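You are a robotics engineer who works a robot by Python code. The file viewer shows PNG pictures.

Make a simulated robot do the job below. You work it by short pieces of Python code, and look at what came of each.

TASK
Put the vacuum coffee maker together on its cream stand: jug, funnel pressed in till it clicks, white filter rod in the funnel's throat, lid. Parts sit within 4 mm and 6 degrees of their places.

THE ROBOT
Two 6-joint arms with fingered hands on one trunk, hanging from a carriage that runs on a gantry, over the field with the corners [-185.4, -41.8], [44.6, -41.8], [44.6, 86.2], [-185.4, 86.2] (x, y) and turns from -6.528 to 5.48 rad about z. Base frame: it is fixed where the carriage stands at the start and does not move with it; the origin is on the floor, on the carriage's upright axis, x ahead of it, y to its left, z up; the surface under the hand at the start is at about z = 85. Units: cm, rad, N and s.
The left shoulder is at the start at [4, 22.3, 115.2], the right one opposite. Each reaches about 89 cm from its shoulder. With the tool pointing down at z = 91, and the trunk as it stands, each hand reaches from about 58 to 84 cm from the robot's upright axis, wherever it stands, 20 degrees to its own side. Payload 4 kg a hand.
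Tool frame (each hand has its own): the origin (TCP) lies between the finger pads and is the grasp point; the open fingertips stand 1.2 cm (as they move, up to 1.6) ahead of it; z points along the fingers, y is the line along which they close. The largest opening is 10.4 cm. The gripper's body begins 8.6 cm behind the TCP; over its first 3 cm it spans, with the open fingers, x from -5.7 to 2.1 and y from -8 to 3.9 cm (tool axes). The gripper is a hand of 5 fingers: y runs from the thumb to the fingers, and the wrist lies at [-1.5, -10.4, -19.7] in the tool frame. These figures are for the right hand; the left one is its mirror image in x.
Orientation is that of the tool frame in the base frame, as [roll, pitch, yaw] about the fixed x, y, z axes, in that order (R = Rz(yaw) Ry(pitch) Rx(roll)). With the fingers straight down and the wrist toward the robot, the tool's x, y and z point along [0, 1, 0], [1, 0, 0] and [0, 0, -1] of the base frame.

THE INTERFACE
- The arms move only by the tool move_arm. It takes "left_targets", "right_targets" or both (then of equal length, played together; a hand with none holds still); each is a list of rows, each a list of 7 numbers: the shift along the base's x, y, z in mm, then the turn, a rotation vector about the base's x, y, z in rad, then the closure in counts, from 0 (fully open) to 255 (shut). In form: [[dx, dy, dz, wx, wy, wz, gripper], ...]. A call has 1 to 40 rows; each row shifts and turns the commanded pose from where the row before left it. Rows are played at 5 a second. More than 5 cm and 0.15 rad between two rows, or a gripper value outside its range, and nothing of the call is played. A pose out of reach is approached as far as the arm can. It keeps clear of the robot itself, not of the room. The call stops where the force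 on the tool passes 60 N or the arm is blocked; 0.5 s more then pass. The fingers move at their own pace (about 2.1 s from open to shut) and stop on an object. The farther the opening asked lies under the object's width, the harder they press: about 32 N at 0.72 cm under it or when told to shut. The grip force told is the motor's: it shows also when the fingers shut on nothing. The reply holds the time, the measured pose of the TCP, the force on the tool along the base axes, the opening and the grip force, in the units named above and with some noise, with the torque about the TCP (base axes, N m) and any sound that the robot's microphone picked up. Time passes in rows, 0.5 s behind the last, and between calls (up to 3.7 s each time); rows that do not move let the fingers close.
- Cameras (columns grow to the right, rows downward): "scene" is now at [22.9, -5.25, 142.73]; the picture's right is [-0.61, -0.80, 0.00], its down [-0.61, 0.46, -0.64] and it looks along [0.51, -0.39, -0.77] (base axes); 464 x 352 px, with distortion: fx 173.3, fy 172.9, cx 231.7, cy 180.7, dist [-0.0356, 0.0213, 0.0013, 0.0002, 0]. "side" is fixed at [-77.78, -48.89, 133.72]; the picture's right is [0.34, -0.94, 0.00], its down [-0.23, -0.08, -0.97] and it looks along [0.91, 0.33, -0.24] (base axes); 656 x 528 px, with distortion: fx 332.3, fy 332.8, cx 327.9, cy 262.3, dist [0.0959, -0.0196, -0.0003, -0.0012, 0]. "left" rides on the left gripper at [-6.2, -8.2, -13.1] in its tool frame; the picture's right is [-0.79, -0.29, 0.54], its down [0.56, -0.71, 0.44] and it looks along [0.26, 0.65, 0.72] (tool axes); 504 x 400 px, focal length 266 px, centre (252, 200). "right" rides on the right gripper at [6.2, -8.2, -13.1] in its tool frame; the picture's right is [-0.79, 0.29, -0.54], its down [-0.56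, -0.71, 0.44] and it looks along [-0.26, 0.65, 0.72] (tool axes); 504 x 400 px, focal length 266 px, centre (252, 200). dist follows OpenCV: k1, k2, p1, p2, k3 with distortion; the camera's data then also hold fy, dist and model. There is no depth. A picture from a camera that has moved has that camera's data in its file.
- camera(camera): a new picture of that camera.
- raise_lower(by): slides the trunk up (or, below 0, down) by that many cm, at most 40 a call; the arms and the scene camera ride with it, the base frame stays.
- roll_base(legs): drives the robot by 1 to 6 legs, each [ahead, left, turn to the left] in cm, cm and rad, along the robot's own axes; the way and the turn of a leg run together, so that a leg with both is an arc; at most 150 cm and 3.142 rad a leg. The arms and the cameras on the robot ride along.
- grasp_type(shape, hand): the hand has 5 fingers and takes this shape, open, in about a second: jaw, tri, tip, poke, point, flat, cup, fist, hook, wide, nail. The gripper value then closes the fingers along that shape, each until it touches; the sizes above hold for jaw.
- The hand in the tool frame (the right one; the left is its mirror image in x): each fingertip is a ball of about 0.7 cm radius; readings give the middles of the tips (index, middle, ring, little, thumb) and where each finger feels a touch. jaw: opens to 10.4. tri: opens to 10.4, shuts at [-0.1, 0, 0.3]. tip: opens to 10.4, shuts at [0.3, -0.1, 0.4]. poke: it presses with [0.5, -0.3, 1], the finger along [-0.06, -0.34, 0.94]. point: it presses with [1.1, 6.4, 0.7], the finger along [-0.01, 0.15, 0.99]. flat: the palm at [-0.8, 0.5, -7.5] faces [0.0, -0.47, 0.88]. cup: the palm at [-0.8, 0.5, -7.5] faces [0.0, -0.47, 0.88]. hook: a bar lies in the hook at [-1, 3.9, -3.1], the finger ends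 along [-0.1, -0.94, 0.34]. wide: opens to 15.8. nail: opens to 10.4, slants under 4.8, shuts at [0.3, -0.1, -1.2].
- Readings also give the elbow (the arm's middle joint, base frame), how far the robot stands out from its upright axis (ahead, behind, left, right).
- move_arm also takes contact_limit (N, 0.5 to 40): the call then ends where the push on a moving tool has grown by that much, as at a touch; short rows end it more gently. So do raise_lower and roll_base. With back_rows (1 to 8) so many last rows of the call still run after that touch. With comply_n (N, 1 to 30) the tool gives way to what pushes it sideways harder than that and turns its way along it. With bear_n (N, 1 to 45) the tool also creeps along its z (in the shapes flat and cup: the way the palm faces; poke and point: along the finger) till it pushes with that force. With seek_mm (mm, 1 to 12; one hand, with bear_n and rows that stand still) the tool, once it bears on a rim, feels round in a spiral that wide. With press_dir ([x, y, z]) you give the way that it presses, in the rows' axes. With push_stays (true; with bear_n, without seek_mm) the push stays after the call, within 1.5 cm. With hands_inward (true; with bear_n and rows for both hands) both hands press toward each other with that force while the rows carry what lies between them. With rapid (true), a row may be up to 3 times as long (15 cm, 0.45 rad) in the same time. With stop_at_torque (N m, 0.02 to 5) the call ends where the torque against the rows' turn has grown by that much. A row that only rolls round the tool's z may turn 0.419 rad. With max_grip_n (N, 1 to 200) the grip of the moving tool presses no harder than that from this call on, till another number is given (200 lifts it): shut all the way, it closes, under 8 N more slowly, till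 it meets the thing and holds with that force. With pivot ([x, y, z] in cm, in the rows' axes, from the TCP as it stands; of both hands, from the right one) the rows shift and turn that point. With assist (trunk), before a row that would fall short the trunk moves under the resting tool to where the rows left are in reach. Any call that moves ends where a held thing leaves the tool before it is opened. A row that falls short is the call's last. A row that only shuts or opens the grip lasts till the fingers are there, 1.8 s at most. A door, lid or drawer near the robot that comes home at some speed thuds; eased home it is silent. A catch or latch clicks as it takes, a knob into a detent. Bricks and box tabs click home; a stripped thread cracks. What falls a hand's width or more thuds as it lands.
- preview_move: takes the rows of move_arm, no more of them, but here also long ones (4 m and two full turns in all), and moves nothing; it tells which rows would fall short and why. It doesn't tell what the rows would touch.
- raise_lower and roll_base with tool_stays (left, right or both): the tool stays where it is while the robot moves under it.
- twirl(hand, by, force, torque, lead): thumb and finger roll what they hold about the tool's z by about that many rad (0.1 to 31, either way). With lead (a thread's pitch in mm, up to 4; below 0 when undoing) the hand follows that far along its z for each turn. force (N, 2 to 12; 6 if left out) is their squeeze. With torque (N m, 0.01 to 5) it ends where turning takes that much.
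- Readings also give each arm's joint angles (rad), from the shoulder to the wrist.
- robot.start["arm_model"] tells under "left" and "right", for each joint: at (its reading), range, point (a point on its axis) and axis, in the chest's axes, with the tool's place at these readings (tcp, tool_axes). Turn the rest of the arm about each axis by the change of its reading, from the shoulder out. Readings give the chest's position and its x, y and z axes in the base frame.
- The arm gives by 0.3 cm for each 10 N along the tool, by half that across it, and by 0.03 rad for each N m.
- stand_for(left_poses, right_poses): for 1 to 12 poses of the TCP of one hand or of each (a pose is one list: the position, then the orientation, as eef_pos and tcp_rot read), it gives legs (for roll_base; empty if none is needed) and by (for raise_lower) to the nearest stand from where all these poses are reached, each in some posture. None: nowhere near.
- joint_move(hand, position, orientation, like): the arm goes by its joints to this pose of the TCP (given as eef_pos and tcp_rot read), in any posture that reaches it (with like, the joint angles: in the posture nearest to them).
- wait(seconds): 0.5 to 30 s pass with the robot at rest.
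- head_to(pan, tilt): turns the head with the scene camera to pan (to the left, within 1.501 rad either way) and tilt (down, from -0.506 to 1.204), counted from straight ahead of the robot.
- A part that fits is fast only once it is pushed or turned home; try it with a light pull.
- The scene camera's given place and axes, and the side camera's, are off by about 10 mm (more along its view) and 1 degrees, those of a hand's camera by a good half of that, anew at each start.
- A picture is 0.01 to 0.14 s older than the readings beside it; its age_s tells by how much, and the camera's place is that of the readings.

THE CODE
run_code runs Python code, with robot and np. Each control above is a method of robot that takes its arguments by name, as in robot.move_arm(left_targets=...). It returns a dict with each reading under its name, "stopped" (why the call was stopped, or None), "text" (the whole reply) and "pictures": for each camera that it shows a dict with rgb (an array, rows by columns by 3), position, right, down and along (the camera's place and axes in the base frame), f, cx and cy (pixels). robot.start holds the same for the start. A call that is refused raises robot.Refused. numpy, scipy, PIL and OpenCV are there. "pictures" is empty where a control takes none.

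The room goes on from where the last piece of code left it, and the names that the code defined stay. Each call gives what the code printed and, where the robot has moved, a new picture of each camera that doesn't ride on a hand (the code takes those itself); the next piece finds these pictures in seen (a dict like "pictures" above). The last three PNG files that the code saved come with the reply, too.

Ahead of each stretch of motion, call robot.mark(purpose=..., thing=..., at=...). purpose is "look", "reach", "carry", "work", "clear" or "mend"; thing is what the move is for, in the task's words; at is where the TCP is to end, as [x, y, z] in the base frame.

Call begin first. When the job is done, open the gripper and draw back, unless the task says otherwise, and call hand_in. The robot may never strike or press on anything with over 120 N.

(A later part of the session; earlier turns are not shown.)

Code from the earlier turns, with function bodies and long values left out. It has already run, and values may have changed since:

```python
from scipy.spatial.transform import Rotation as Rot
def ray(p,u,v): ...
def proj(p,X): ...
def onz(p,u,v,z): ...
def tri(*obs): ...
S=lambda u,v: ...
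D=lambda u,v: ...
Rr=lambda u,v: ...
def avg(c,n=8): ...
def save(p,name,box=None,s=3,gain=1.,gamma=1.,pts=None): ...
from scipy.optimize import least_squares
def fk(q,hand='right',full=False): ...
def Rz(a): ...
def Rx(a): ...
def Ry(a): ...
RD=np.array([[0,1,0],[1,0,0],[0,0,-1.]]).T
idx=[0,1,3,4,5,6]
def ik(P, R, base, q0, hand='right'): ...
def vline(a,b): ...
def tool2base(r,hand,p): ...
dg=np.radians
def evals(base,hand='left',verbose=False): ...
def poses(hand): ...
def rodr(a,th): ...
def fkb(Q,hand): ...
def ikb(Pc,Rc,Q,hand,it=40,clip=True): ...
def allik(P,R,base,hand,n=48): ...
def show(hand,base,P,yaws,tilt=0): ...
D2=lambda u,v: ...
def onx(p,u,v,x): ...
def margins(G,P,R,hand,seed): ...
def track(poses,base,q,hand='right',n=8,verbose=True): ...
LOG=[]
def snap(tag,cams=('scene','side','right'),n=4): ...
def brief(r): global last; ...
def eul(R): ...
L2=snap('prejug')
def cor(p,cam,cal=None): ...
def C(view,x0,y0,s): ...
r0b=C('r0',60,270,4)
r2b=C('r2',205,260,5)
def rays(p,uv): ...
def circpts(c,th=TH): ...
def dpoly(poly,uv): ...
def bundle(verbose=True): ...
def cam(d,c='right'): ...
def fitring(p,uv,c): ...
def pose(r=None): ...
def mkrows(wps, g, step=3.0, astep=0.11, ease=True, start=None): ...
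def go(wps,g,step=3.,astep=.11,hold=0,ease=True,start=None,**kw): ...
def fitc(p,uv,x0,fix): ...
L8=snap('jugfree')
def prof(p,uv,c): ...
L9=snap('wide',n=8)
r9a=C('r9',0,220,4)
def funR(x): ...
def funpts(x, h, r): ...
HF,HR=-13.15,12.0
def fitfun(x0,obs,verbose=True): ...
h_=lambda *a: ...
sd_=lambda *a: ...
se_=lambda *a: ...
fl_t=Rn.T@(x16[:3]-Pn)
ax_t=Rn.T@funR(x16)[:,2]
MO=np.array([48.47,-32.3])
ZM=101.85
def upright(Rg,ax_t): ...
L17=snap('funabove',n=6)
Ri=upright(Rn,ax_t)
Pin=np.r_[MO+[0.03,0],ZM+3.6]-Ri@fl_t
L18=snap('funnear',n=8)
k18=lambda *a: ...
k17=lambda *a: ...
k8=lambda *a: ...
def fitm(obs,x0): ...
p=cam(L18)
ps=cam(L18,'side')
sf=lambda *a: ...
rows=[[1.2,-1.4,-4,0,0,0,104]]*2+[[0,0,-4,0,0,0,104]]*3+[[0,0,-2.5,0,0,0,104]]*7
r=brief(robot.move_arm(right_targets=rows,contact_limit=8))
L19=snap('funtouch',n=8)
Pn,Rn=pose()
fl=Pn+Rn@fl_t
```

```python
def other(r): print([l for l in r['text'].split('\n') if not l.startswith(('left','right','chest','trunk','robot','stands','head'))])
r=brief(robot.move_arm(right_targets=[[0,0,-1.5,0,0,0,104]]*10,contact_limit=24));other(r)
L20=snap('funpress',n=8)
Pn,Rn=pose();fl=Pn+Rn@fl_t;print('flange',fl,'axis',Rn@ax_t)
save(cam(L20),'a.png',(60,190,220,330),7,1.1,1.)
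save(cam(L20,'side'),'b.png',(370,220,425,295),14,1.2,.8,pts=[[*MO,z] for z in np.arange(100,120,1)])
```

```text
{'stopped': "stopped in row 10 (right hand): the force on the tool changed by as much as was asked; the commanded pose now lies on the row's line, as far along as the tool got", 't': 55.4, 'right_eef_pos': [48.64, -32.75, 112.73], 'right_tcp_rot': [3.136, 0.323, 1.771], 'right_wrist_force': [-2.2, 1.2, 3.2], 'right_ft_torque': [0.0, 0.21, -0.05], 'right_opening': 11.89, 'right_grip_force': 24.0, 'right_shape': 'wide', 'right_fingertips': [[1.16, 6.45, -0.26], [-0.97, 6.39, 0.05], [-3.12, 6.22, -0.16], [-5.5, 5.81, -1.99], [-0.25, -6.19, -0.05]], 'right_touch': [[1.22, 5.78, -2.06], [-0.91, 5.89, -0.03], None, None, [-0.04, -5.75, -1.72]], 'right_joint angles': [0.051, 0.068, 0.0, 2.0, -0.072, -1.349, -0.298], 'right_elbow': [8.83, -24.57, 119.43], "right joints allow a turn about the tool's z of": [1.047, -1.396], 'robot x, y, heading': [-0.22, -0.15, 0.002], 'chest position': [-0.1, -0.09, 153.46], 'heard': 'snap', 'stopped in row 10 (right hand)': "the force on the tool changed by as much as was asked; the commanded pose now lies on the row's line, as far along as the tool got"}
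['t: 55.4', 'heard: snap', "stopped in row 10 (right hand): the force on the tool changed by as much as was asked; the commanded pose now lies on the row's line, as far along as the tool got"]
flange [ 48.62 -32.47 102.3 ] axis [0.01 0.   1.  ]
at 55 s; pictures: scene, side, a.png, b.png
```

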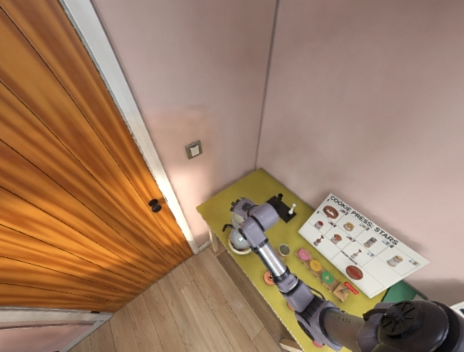

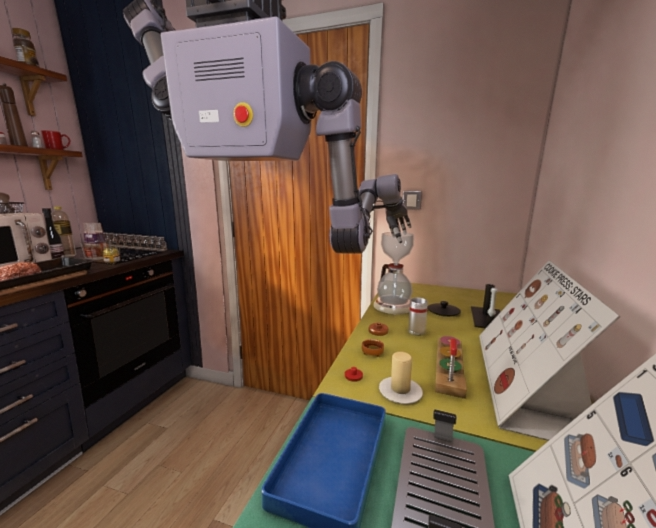

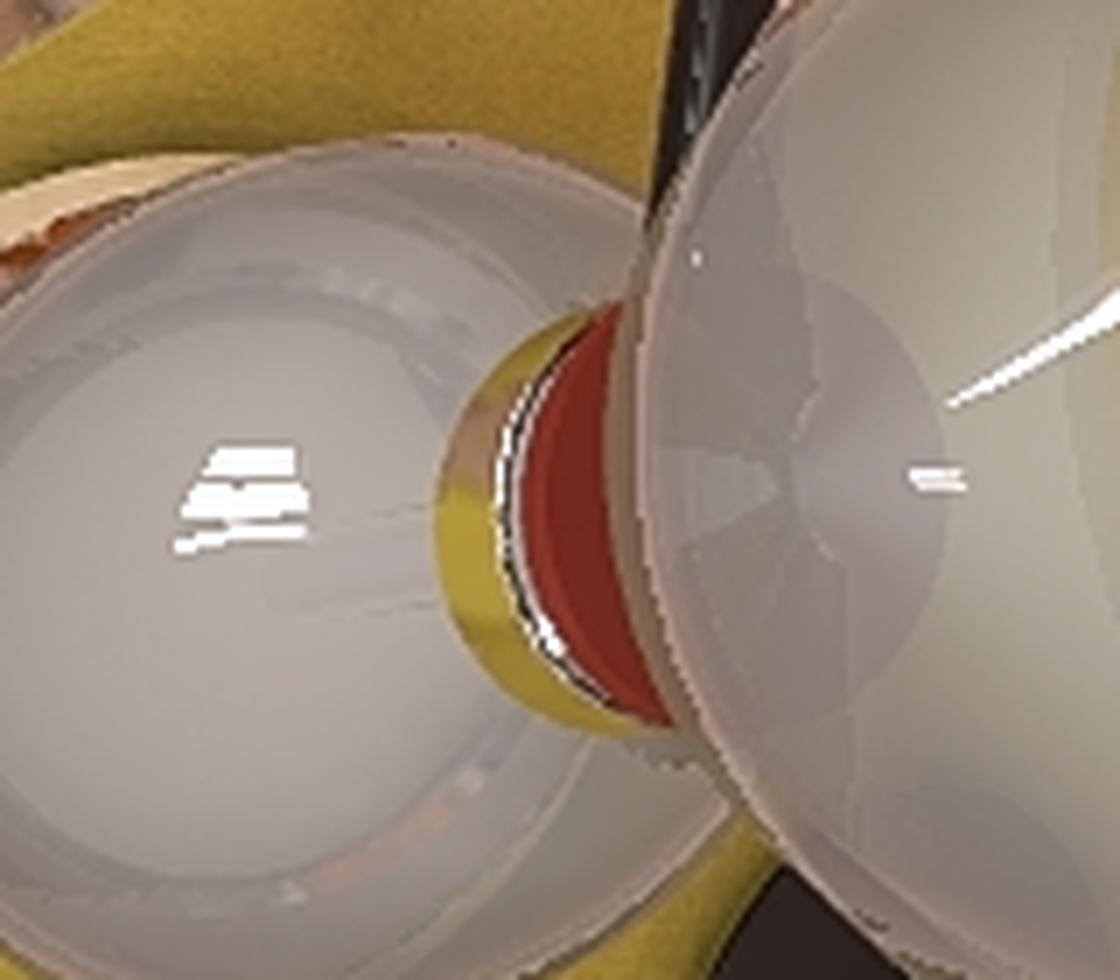

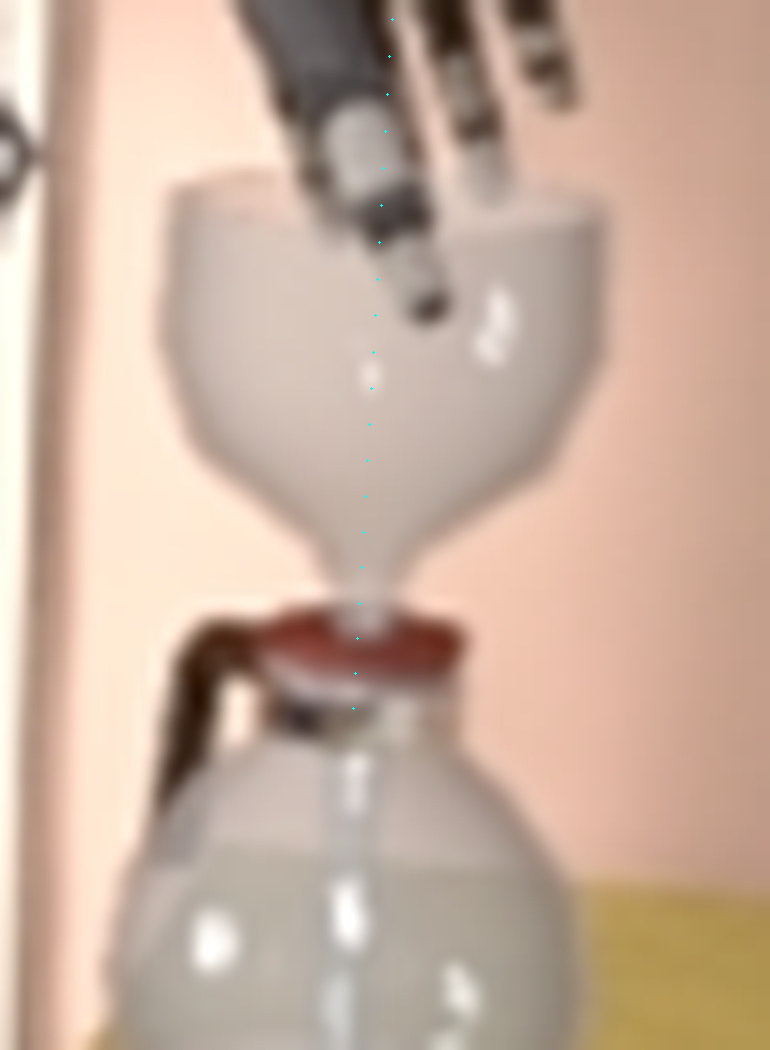

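```python
r=brief(robot.move_arm(right_targets=[[0,0,1.5,0,0,0,104]]*3+[[0,0,0,0,0,0,104]]*3));other(r)
L21=snap('funpull',n=8)
save(cam(L21),'a.png',(60,190,220,330),7,1.1,1.)
save(cam(L21,'side'),'b.png',(365,220,430,320),10,1.2,.8,pts=[[*MO,z] for z in np.arange(88,120,1)])
```

```text
{'stopped': None, 't': 56.8, 'right_eef_pos': [48.54, -32.77, 112.82], 'right_tcp_rot': [3.134, 0.323, 1.772], 'right_wrist_force': [-0.1, -0.1, -5.5], 'right_mean force': [-0.22, 0.17, -5.22], 'right_ft_torque': [0.0, 0.07, 0.01], 'right_opening': 11.86, 'right_grip_force': 24.1, 'right_shape': 'wide', 'right_fingertips': [[1.21, 6.5, -0.33], [-1.01, 6.47, 0.07], [-3.12, 6.22, -0.16], [-5.5, 5.81, -1.99], [-0.4, -6.25, -0.06]], 'right_touch': [[1.17, 5.88, -2.07], [-0.9, 5.95, -0.05], None, None, [-0.2, -5.57, -1.66]], 'right_joint angles': [0.051, 0.073, 0.0, 2.005, -0.068, -1.349, -0.297], 'right_elbow': [8.75, -24.82, 119.57], "right joints allow a turn about the tool's z of": [1.047, -1.396], 'robot x, y, heading': [-0.22, -0.15, 0.002], 'chest position': [-0.12, -0.08, 153.48]}
['t: 56.8']
at 57 s; pictures: scene, side, a.png, b.png
```

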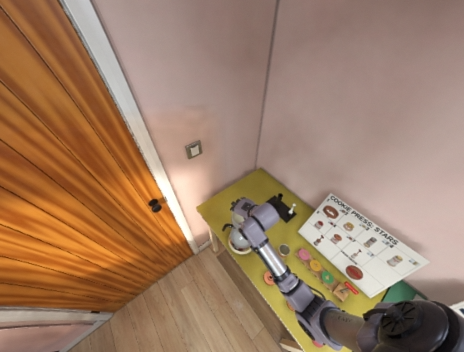

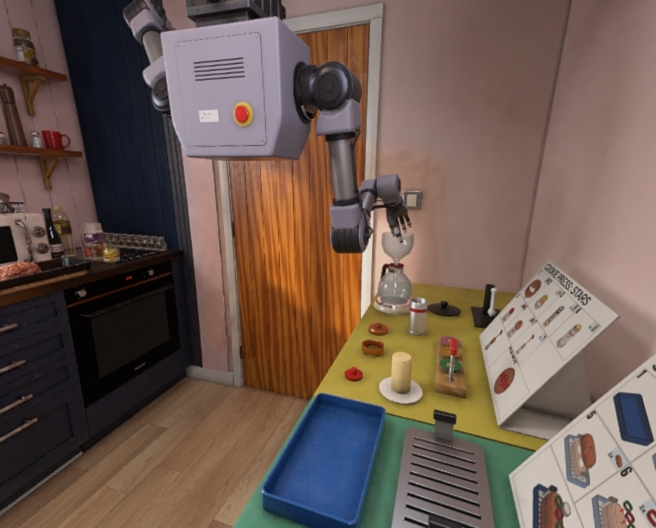

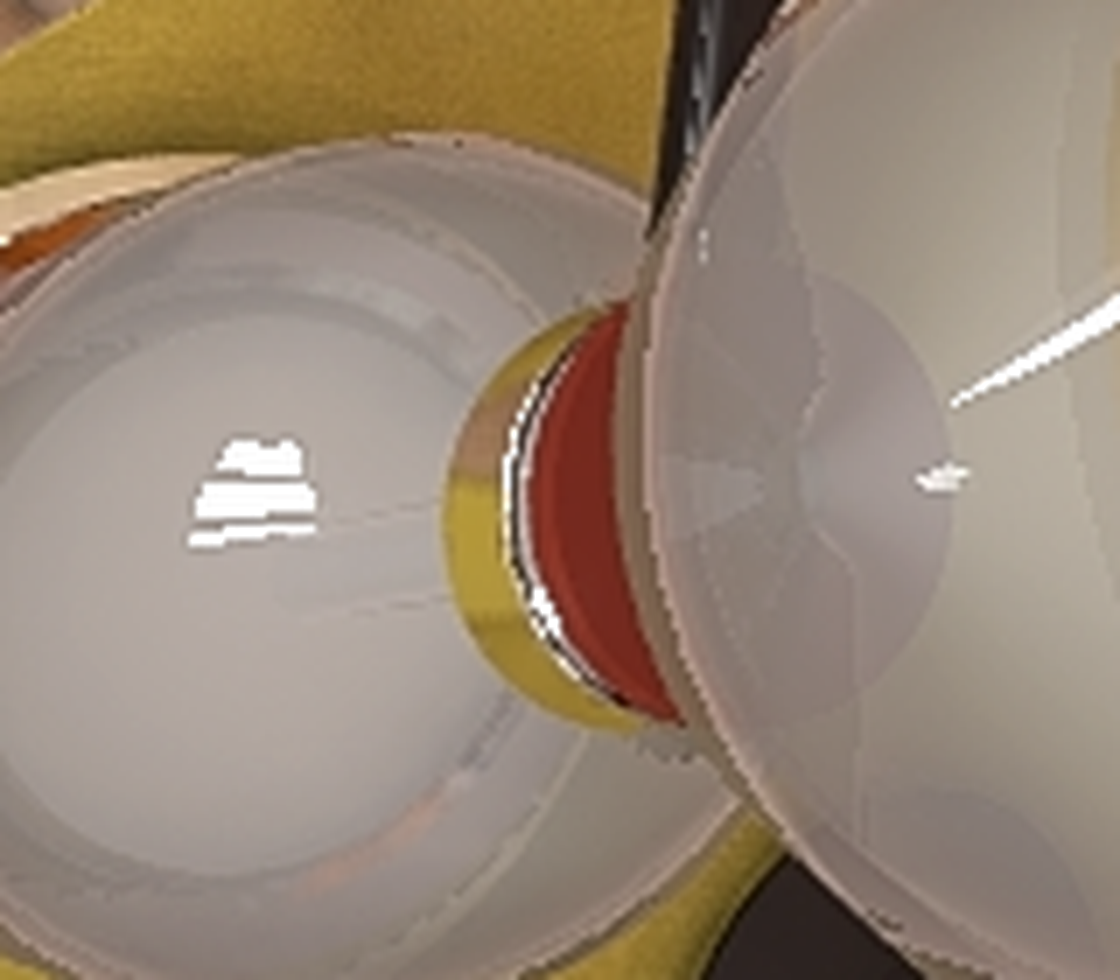

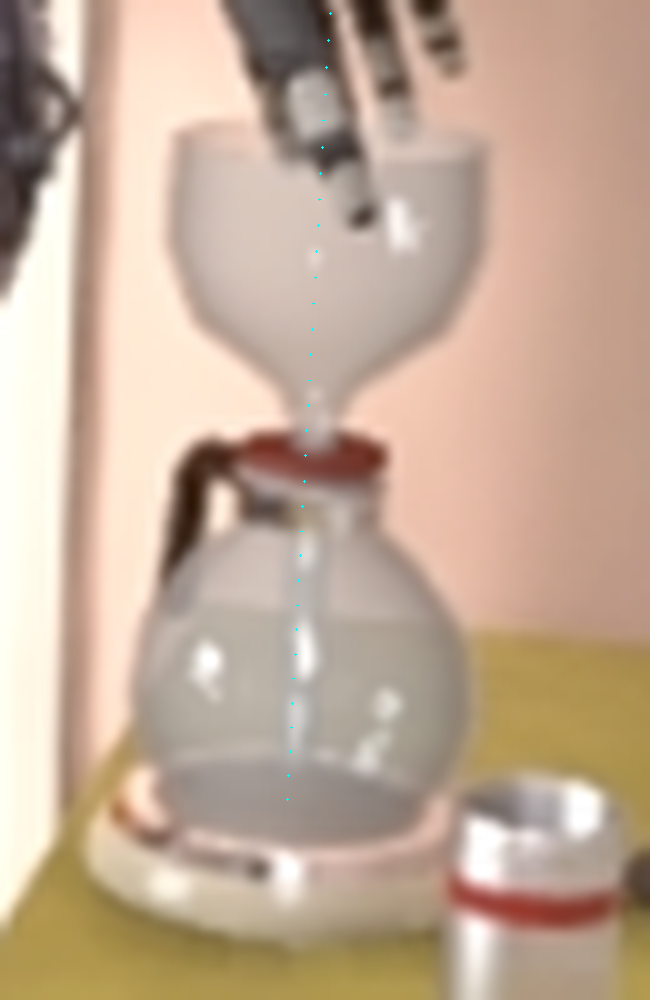

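```python
robot.mark(purpose='clear',thing='funnel',at=[48.5,-33,118])
r=brief(robot.move_arm(right_targets=[[0.2,0.2,-1.8,0,0,0,104],[0,0,-1.5,0,0,0,104],[0,0,0,0,0,0,8]]));other(r)
L22=snap('funfree',n=8)
save(cam(L22),'a.png',(0,100,400,400),2.7,1.1,1.)
save(cam(L22,'side'),'b.png',(365,220,430,320),10,1.2,.8,pts=[[*MO,z] for z in np.arange(88,120,1)])
q0=np.array(last['right_joint angles'])[idx];Pn,Rn=pose()
ROD=np.array([42.26,-65.71]);LID=np.array([51.42,-50.87])
for yaw in (-20,-40):
    Rr_=Rz(dg(yaw))@RD;Rr2=Rz(dg(yaw+25))@RD
    track([('now',Pn,Rn),('up',Pn+[0,0,5],Rn),('mid',[45,-50,116],Rr_),('pre',[*ROD,104],Rr_),('rod',[*ROD,96.8],Rr_),('lift',[*ROD,110],Rr_),('ab',[48.5,-32.4,128],Rr2),('in',[48.5,-32.4,111],Rr2),('out',[48.5,-32.4,117],Rr2),('mid',[51,-48,112],Rz(dg(-25))@RD),('lid',[*LID,87.8],Rz(dg(-25))@RD),('lidup',[*LID,116],Rz(dg(-25))@RD),('on',[48.5,-32.4,117],Rz(dg(-15))@RD)],(-.1,-.1,153.5,0),q0);print()
```

```text
{'stopped': None, 't': 59.0, 'right_eef_pos': [48.65, -32.77, 112.77], 'right_tcp_rot': [3.129, 0.32, 1.768], 'right_wrist_force': [-0.7, 0.3, -0.5], 'right_ft_torque': [0.02, 0.01, 0.0], 'right_opening': 15.41, 'right_grip_force': 0.1, 'right_shape': 'wide', 'right_fingertips': [[1.46, 8.3, -1.5], [-1.01, 8.46, -1.3], [-3.45, 8.45, -1.67], [-6.01, 7.61, -3.75], [-0.07, -8.44, -1.55]], 'right_joint angles': [0.051, 0.07, 0.0, 2.002, -0.07, -1.344, -0.297], 'right_elbow': [8.59, -24.96, 119.28], "right joints allow a turn about the tool's z of": [1.047, -1.396], 'robot x, y, heading': [-0.22, -0.15, 0.002], 'chest position': [-0.1, -0.09, 153.48]}
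['t: 59.0']
   now [ 0.05  0.07  2.   -0.07 -1.35 -0.3 ] err 0.00 marg 0.47 elbow [  9. -25. 119.] wrist [ 37. -30. 132.]
    up [ 0.12  0.08  2.1  -0.06 -1.51 -0.31] err 0.00 marg 0.42 elbow [ 11. -25. 120.] wrist [ 37. -30. 137.]
   mid [-0.2   0.95  1.99  0.49 -1.13  0.77] err 0.00 marg 0.41 elbow [  3. -50. 133.] wrist [ 35. -48. 136.]
   pre [-0.12  0.92  1.35  0.79 -0.68  0.26] err 0.00 marg 0.58 elbow [  4. -50. 132.] wrist [ 32. -64. 124.]
   rod [ 0.04  0.75  1.07  0.8  -0.6  -0.01] err 0.00 marg 1.03 elbow [  8. -46. 128.] wrist [ 32. -64. 117.]
  lift [-0.28  1.12  1.52  0.84 -0.67  0.48] err 0.00 marg 0.87 elbow [  3. -53. 138.] wrist [ 32. -64. 130.]
    ab [ 0.32  0.37  2.24  0.42 -1.86  0.18] err 0.00 marg 0.15 elbow [ 17. -35. 124.] wrist [ 38. -35. 148.]
    in [ 0.04  0.25  1.97  0.26 -1.36  0.02] err 0.00 marg 0.21 elbow [  8. -31. 120.] wrist [ 38. -35. 131.]
   out [ 0.11  0.29  2.09  0.3  -1.54  0.07] err 0.00 marg 0.42 elbow [ 11. -32. 121.] wrist [ 38. -35. 137.]
   mid [ 0.12  0.54  1.73  0.23 -1.26  0.53] err 0.00 marg 0.45 elbow [ 10. -40. 125.] wrist [ 41. -45. 132.]
   lid [ 0.37  0.32  0.64  0.14 -0.42  0.3 ] err 0.00 marg 0.60 elbow [ 19. -33. 124.] wrist [ 41. -48. 108.]
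 lidup [ 0.15  0.66  1.75  0.35 -1.31  0.55] err 0.00 marg 0.70 elbow [ 11. -43. 127.] wrist [ 41. -48. 136.]
    on [ 0.14  0.12  2.06 -0.05 -1.58  0.26] err 0.00 marg 0.43 elbow [ 12. -26. 120.] wrist [ 38. -31. 137.]

   now [ 0.05  0.07  2.   -0.07 -1.35 -0.3 ] err 0.00 marg 0.47 elbow [  9. -25. 119.] wrist [ 37. -30. 132.]
    up [ 0.12  0.08  2.1  -0.06 -1.51 -0.31] err 0.00 marg 0.42 elbow [ 11. -25. 120.] wrist [ 37. -30. 137.]
   mid [-0.06  0.72  1.97  0.22 -1.43  0.94] err 0.00 marg 0.42 elbow [  5. -45. 128.] wrist [ 36. -44. 136.]
   pre [-0.1   0.83  1.37  0.41 -0.82  0.77] err 0.00 marg 0.59 elbow [  5. -48. 130.] wrist [ 33. -60. 124.]
   rod [ 0.04  0.67  1.09  0.34 -0.66  0.62] err 0.00 marg 1.05 elbow [  8. -44. 127.] wrist [ 33. -60. 117.]
  lift [-0.22  1.02  1.55  0.51 -0.89  0.92] err 0.00 marg 0.94 elbow [  3. -52. 135.] wrist [ 33. -60. 130.]
    ab [ 0.37  0.14  2.19 -0.03 -1.94  0.24] err 0.00 marg 0.07 elbow [ 19. -27. 123.] wrist [ 38. -31. 148.]
    in [ 0.06  0.1   1.94 -0.07 -1.38  0.28] err 0.00 marg 0.14 elbow [  9. -26. 120.] wrist [ 38. -31. 131.]
   out [ 0.14  0.12  2.06 -0.05 -1.58  0.26] err 0.00 marg 0.43 elbow [ 12. -26. 120.] wrist [ 38. -31. 137.]
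   mid [ 0.12  0.54  1.73  0.23 -1.26  0.53] err 0.00 marg 0.46 elbow [ 10. -40. 125.] wrist [ 41. -45. 132.]
   lid [ 0.37  0.32  0.64  0.14 -0.42  0.3 ] err 0.00 marg 0.60 elbow [ 19. -33. 124.] wrist [ 41. -48. 108.]
 lidup [ 0.15  0.66  1.75  0.35 -1.31  0.55] err 0.00 marg 0.70 elbow [ 11. -43. 127.] wrist [ 41. -48. 136.]
    on [ 0.14  0.12  2.06 -0.05 -1.58  0.26] err 0.00 marg 0.43 elbow [ 12. -26. 120.] wrist [ 38. -31. 137.]
at 59 s; pictures: scene, side, a.png, b.png
```

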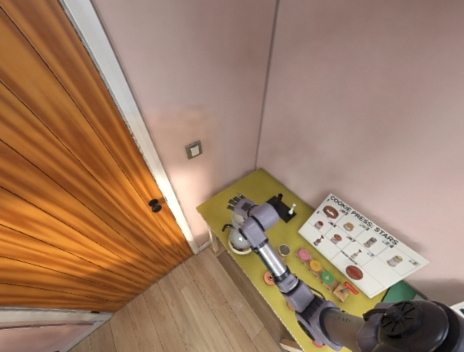

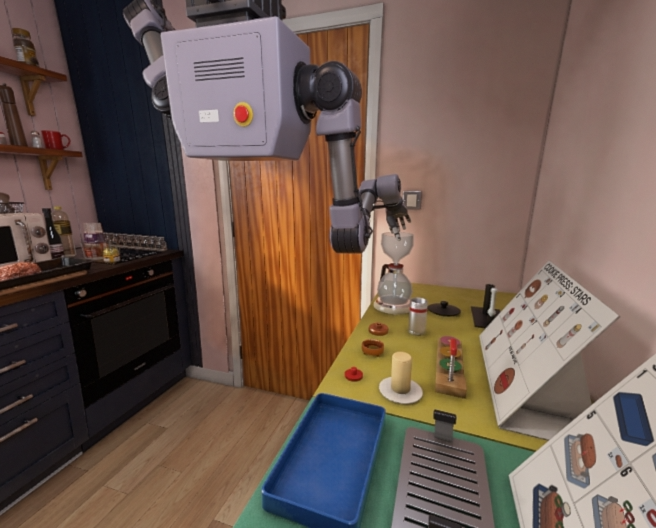

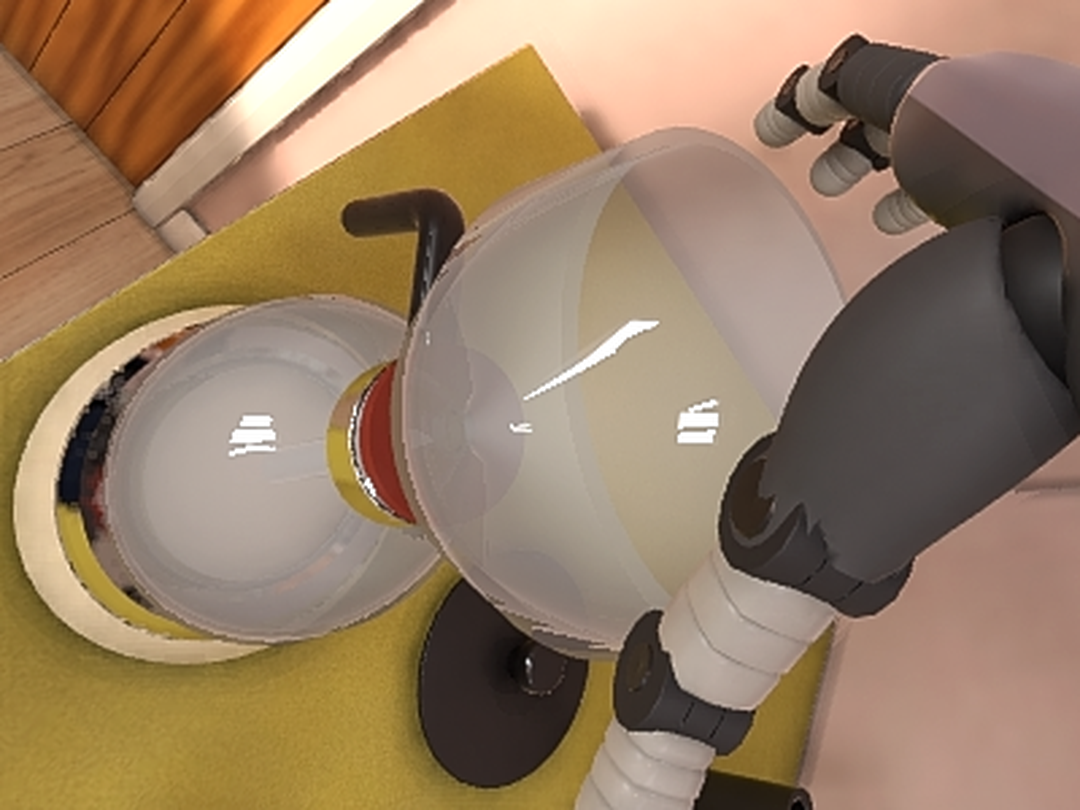

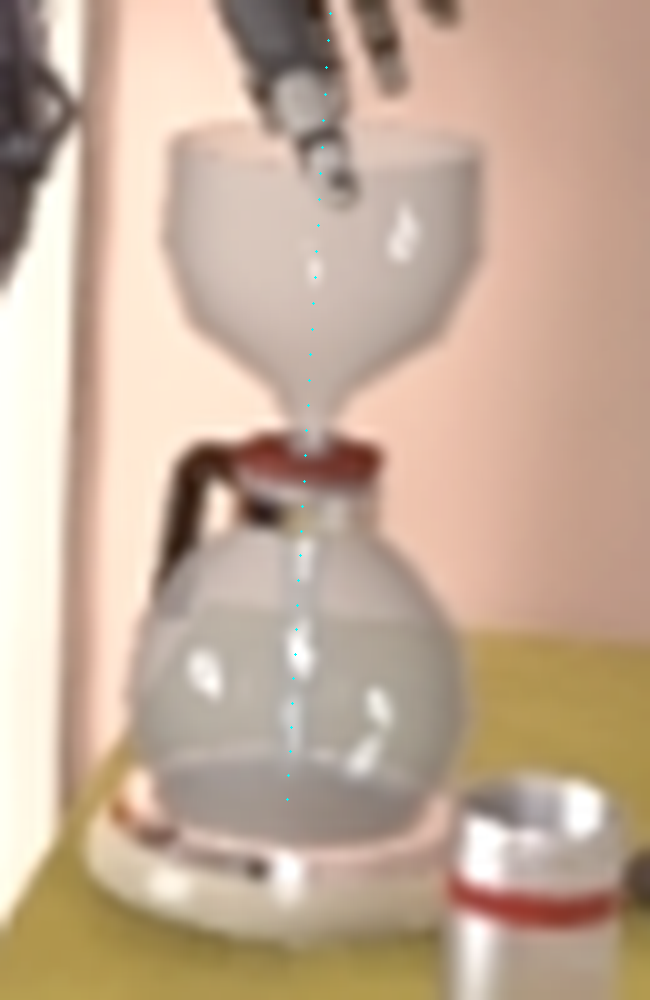

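```python
Rr_=Rz(dg(-32))@RD
robot.mark(purpose='reach',thing='white filter rod',at=[42.3,-65.7,96.9])
def slerp(A,B,s): return Rot.from_rotvec(Rot.from_matrix(B@A.T).as_rotvec()*s).as_matrix()@A
r=go([(Pn+[0,-.3,4.3],Rn),([46.5,-45,118],slerp(Rn,Rr_,.5)),([42.8,-62.5,109],Rr_),([42.3,-65.4,104],Rr_)],8,2.9,.11)
r=brief(robot.grasp_type(shape='tri',hand='right'))
L23=snap('prerod',n=8)
save(cam(L23),'a.png',None,2,1.1,.8,pts=[[*ROD,z] for z in np.arange(85.26,99,1)])
save(cam(L23),'b.png',(110,210,290,350),6,1.1,.9)
save(cam(L23,'side'),'c.png',(360,220,520,335),7,1.2,.8,pts=[[*ROD,z] for z in np.arange(85.26,99,1)])
```

```text
{'stopped': None, 't': 63.3, 'right_eef_pos': [42.34, -65.44, 103.83], 'right_tcp_rot': [3.14, -0.002, 1.015], 'right_wrist_force': [-0.3, 0.4, 0.0], 'right_ft_torque': [0.01, -0.01, 0.03], 'right_opening': 15.3, 'right_grip_force': 0.0, 'right_shape': 'wide', 'right_fingertips': [[1.33, 8.25, -1.43], [-1.01, 8.46, -1.3], [-3.45, 8.45, -1.67], [-6.01, 7.61, -3.75], [-0.07, -8.44, -1.55]], 'right_joint angles': [-0.12, 0.862, 0.0, 1.37, 0.541, -0.745, 0.588], 'right_elbow': [4.27, -48.41, 130.96], "right joints allow a turn about the tool's z of": [1.92, -1.222], 'robot x, y, heading': [-0.22, -0.15, 0.002], 'chest position': [-0.1, -0.09, 153.48]}
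{'stopped': None, 't': 64.2, 'right_eef_pos': [42.34, -65.43, 103.82], 'right_tcp_rot': [3.14, -0.002, 1.015], 'right_wrist_force': [0.1, -0.2, -0.1], 'right_ft_torque': [0.02, 0.0, -0.01], 'right_opening': 10.16, 'right_grip_force': 0.1, 'right_shape': 'tri', 'right_fingertips': [[1.03, 5.94, 0.26], [-1.03, 6.14, 0.37], [-2.65, -0.72, -4.95], [-4.11, -0.92, -5.51], [-0.06, -6.03, 0.19]], 'right_joint angles': [-0.12, 0.862, 0.0, 1.372, 0.538, -0.747, 0.592], 'right_elbow': [4.27, -48.41, 130.96], 'robot x, y, heading': [-0.22, -0.15, 0.002], 'chest position': [-0.1, -0.09, 153.48]}
at 64 s; pictures: scene, side, a.png, b.png, c.png
```

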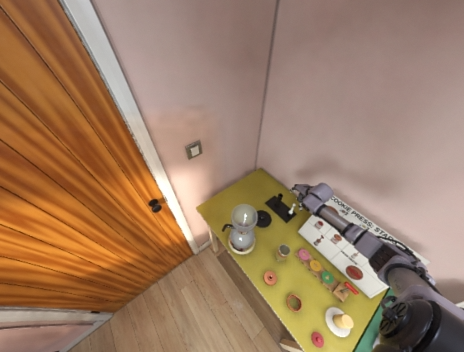

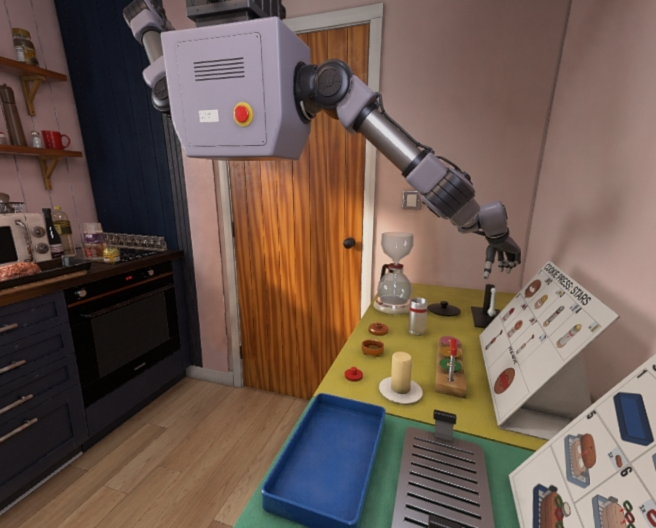

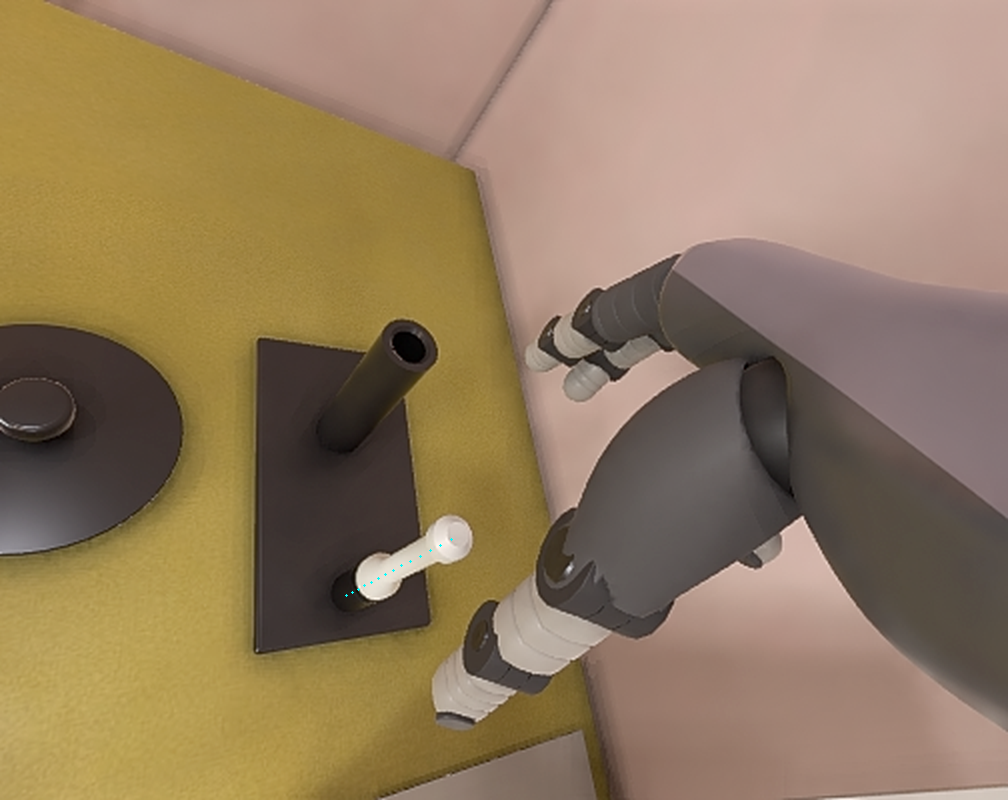

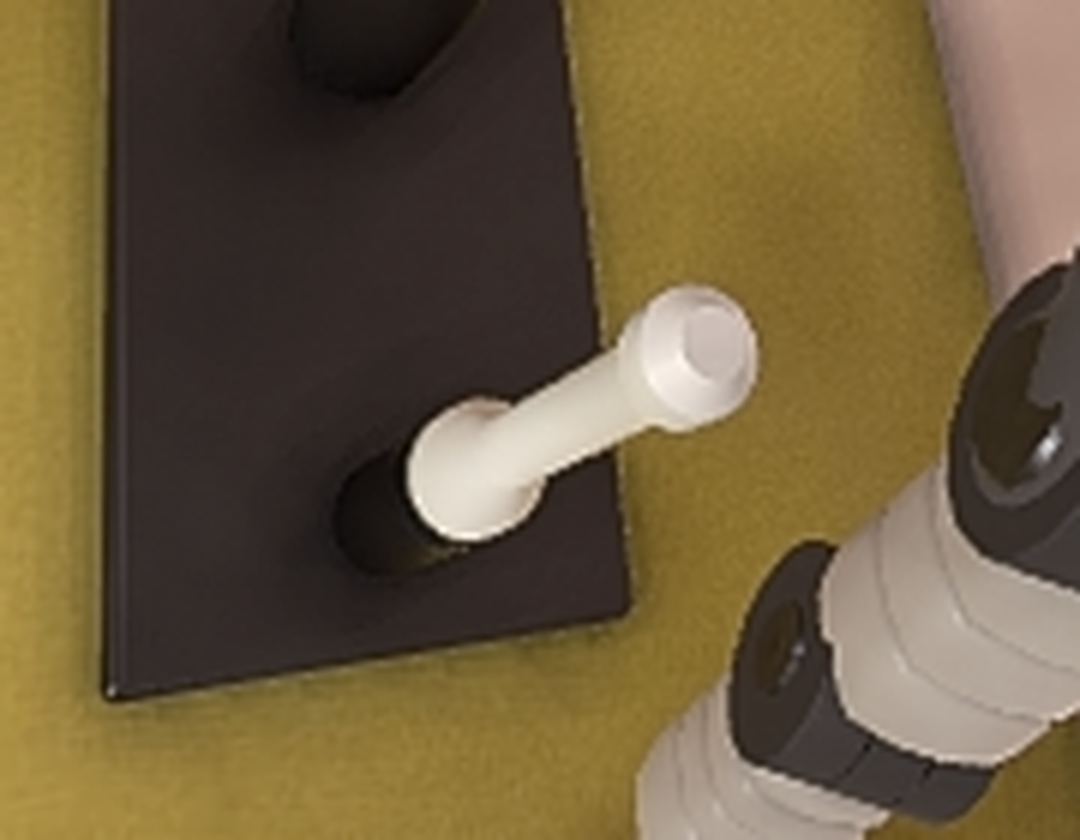

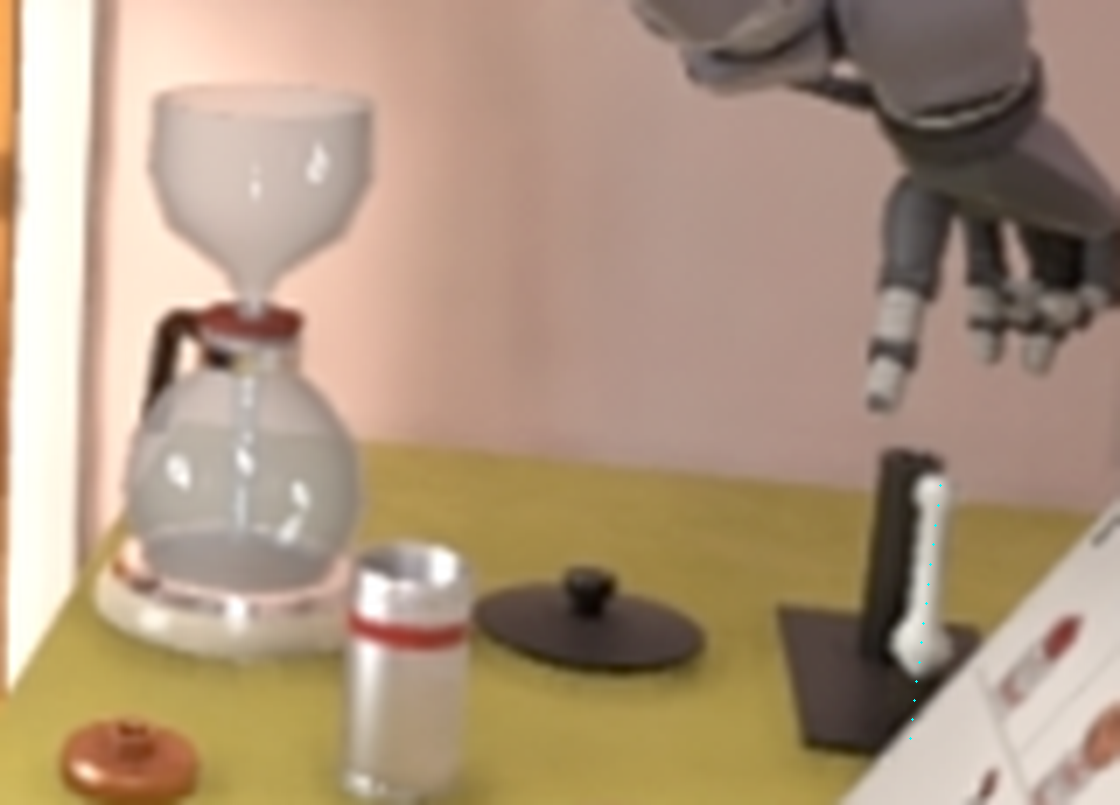

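```python
k23=lambda *a:C('',110,210,6)(*a)[1];p23=cam(L23);ps=cam(L23,'side');s23=lambda *a:C('',360,220,7)(*a)[1]
top=tri((p23,*k23(716,342)[0]),(cam(L2),*r2b(1008,579)[1][0]),(cam(LOG[0]),*r0b(1167,138)[1][0]),(ps,*s23(934,478)[0]));print('top',top)
bul=tri((p23,*k23(476,469)[0]),(cam(L2),*r2b(772,570)[1][0]),(ps,*s23(921,647)[0]));print('bulge',bul)
print('tube check',onz(p23,410/2-.5,346/2-.5,96.76),'rk1',onz(p23,258/2-.5,338/2-.5,85.35),'rk2',onz(p23,*k23(630,612)[0],85.35))
print('knob',fitc(p23,k23(695,285,758,355,700,425,637,360)[:],[*top[0][:2],97.9,.8],[2]),'bulge',fitc(p23,k23(485,399,409,475,470,541,542,490),[*bul[0],1],[2]))
print('profile',prof(cam(L2),r2b(1000,541,1000,617,900,551,900,600,820,553,820,596,765,532,780,608,700,530,700,600,735,533,735,600)[1],np.array([42.35,-65.7])))
```

```text
top (array([ 42.32, -65.61,  98.55]), [0.24, 0.07, 0.15, 0.2])
bulge (array([ 42.33, -65.75,  90.05]), [0.08, 0.06, 0.04])
tube check [ 52.33 -65.7   96.76] rk1 [ 58.92 -60.79  85.35] rk2 [ 40.02 -70.76  85.35]
knob (array([ 42.39, -65.97,  97.9 ,   0.96]), np.float64(0.1)) bulge (array([ 42.4 , -65.86,  90.05,   1.21]), np.float64(0.2))
profile [[ 0.92 98.5 ]
 [-0.98 97.95]
 [ 0.6  95.1 ]
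 [-0.7  94.76]
 [ 0.49 92.13]
 [-0.71 91.85]
 [ 1.05 90.07]
 [-1.11 90.21]
 [ 1.08 87.25]
 [-1.02 86.84]
 [ 1.01 88.79]
 [-0.96 88.38]]
at 64 s; pictures: none, as the robot has not moved
```

```python
ROD=np.array([42.37,-65.75])
Pg=np.r_[ROD,96.75]-Rr_@np.array([-.15,.12,0])
r=go([(Pg+[0,0,3.5],Rr_),(Pg,Rr_)],(20,160),1.2,hold=2)
L24=snap('atrod',n=8)
save(cam(L24),'a.png',(130,150,350,340),5,1.1,.9,pts=[[*ROD,z] for z in np.arange(85.55,99,1)])
print(Pg,(np.r_[ROD,96.4]-pose()[0])@pose()[1])
```

```text
{'stopped': None, 't': 66.7, 'right_eef_pos': [42.43, -65.59, 96.78], 'right_tcp_rot': [3.14, -0.002, 1.015], 'right_wrist_force': [0.9, 0.1, 0.1], 'right_mean force': [-0.21, -0.07, -0.15], 'right_ft_torque': [0.03, 0.0, 0.02], 'right_opening': 3.84, 'right_grip_force': 0.0, 'right_shape': 'tri', 'right_fingertips': [[0.83, 2.62, 0.4], [-0.99, 2.57, 0.43], [-2.6, -0.74, -5.49], [-4.24, -0.96, -6.17], [-0.01, -2.55, 0.31]], 'right_joint angles': [0.026, 0.7, 0.0, 1.094, 0.504, -0.618, 0.394], 'right_elbow': [7.83, -44.44, 127.1], "right joints allow a turn about the tool's z of": [1.571, -0.698], 'robot x, y, heading': [-0.22, -0.15, 0.002], 'chest position': [-0.1, -0.09, 153.48]}
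[ 42.35 -65.56  96.75] [-0.17  0.03  0.38]
at 67 s; pictures: scene, side, a.png
```

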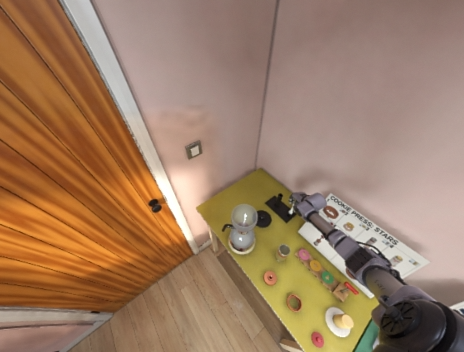

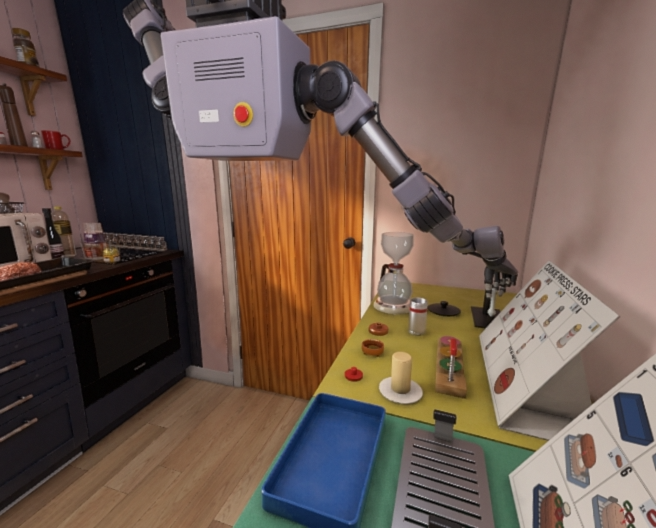

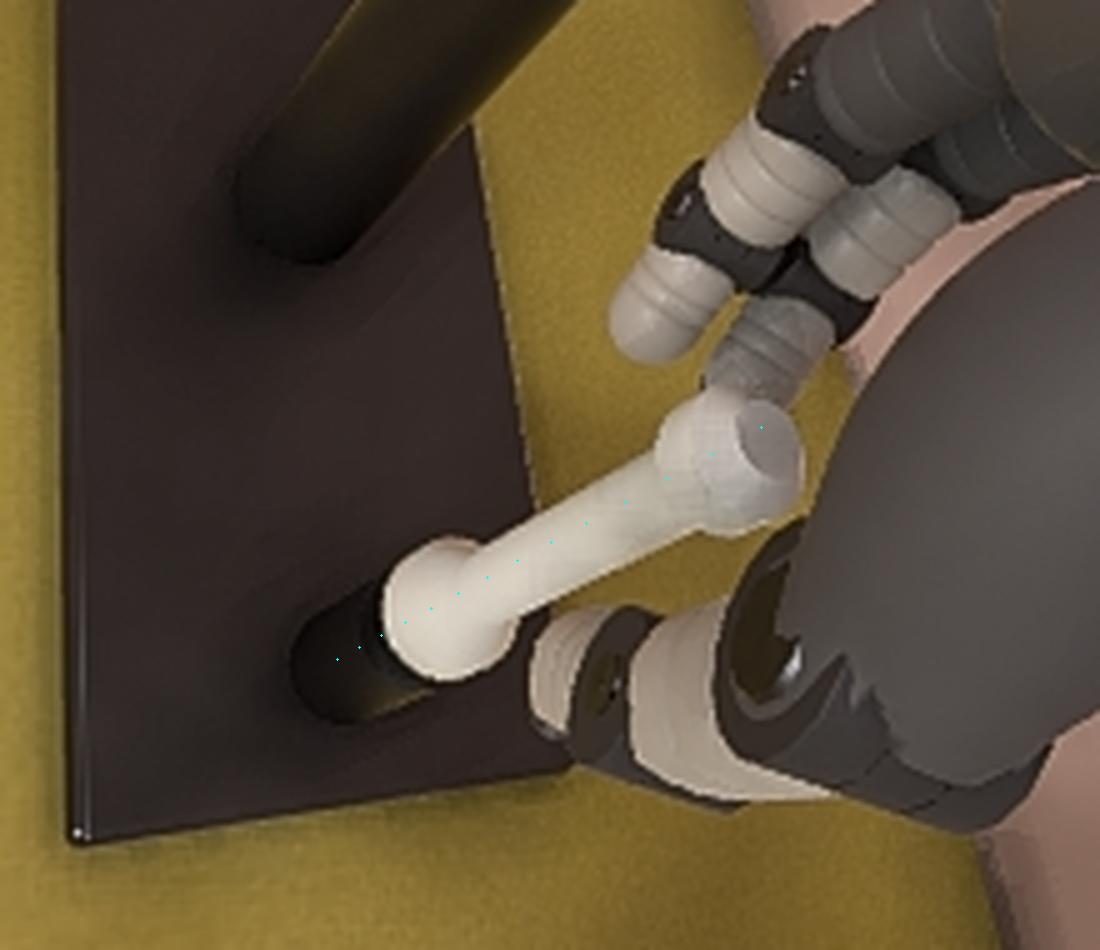

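```python
r=brief(robot.move_arm(right_targets=[[-.8,-.3,0,0,0,0,175],[0,0,0,0,0,0,255],[0,0,0,0,0,0,255]],max_grip_n=12));other(r)
L25=snap('rodheld',n=4)
save(cam(L25),'c.png',(130,150,350,340),5,1.1,.9,pts=[[*ROD,z] for z in np.arange(85.55,99,1)])
if .4<last['right_opening']<2.2:
    robot.mark(purpose='carry',thing='white filter rod',at=[48.5,-32.4,111.5])
    r=go([(pose()[0]+[0,0,6],pose()[1])],255,1.2,contact_limit=8);other(r)
    L26=snap('rodup',n=8)
    save(cam(L26),'a.png',(130,150,350,340),5,1.1,.9,pts=[[*ROD,z+6] for z in np.arange(85.55,99,1)])
    save(cam(L26,'side'),'b.png',(465,250,530,330),12,1.2,.8,pts=[[*ROD,z+6] for z in np.arange(85.55,99,1)])
```

```text
{'stopped': None, 't': 69.1, 'right_eef_pos': [42.29, -65.56, 96.7], 'right_tcp_rot': [3.14, -0.002, 1.015], 'right_wrist_force': [0.7, 0.2, 0.6], 'right_mean force': [0.0, 0.09, 0.41], 'right_ft_torque': [-0.02, -0.02, -0.02], 'right_opening': 0.27, 'right_grip_force': 8.1, 'right_shape': 'tri', 'right_fingertips': [[0.59, 1.04, 0.42], [-1.09, 0.96, 0.43], [-2.57, -0.81, -5.88], [-4.18, -0.91, -6.49], [0.07, -0.92, 0.36]], 'right_touch': [[0.29, 0.56, 0.37], [-0.66, 0.52, 0.42], None, None, [-0.13, -0.43, 0.35]], 'right_joint angles': [0.021, 0.703, 0.0, 1.098, 0.504, -0.618, 0.398], 'right_elbow': [7.59, -44.61, 127.29], "right joints allow a turn about the tool's z of": [1.571, -0.698], 'robot x, y, heading': [-0.22, -0.15, 0.002], 'chest position': [-0.1, -0.09, 153.48]}
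['t: 69.1']
at 69 s; pictures: scene, side, c.png
```

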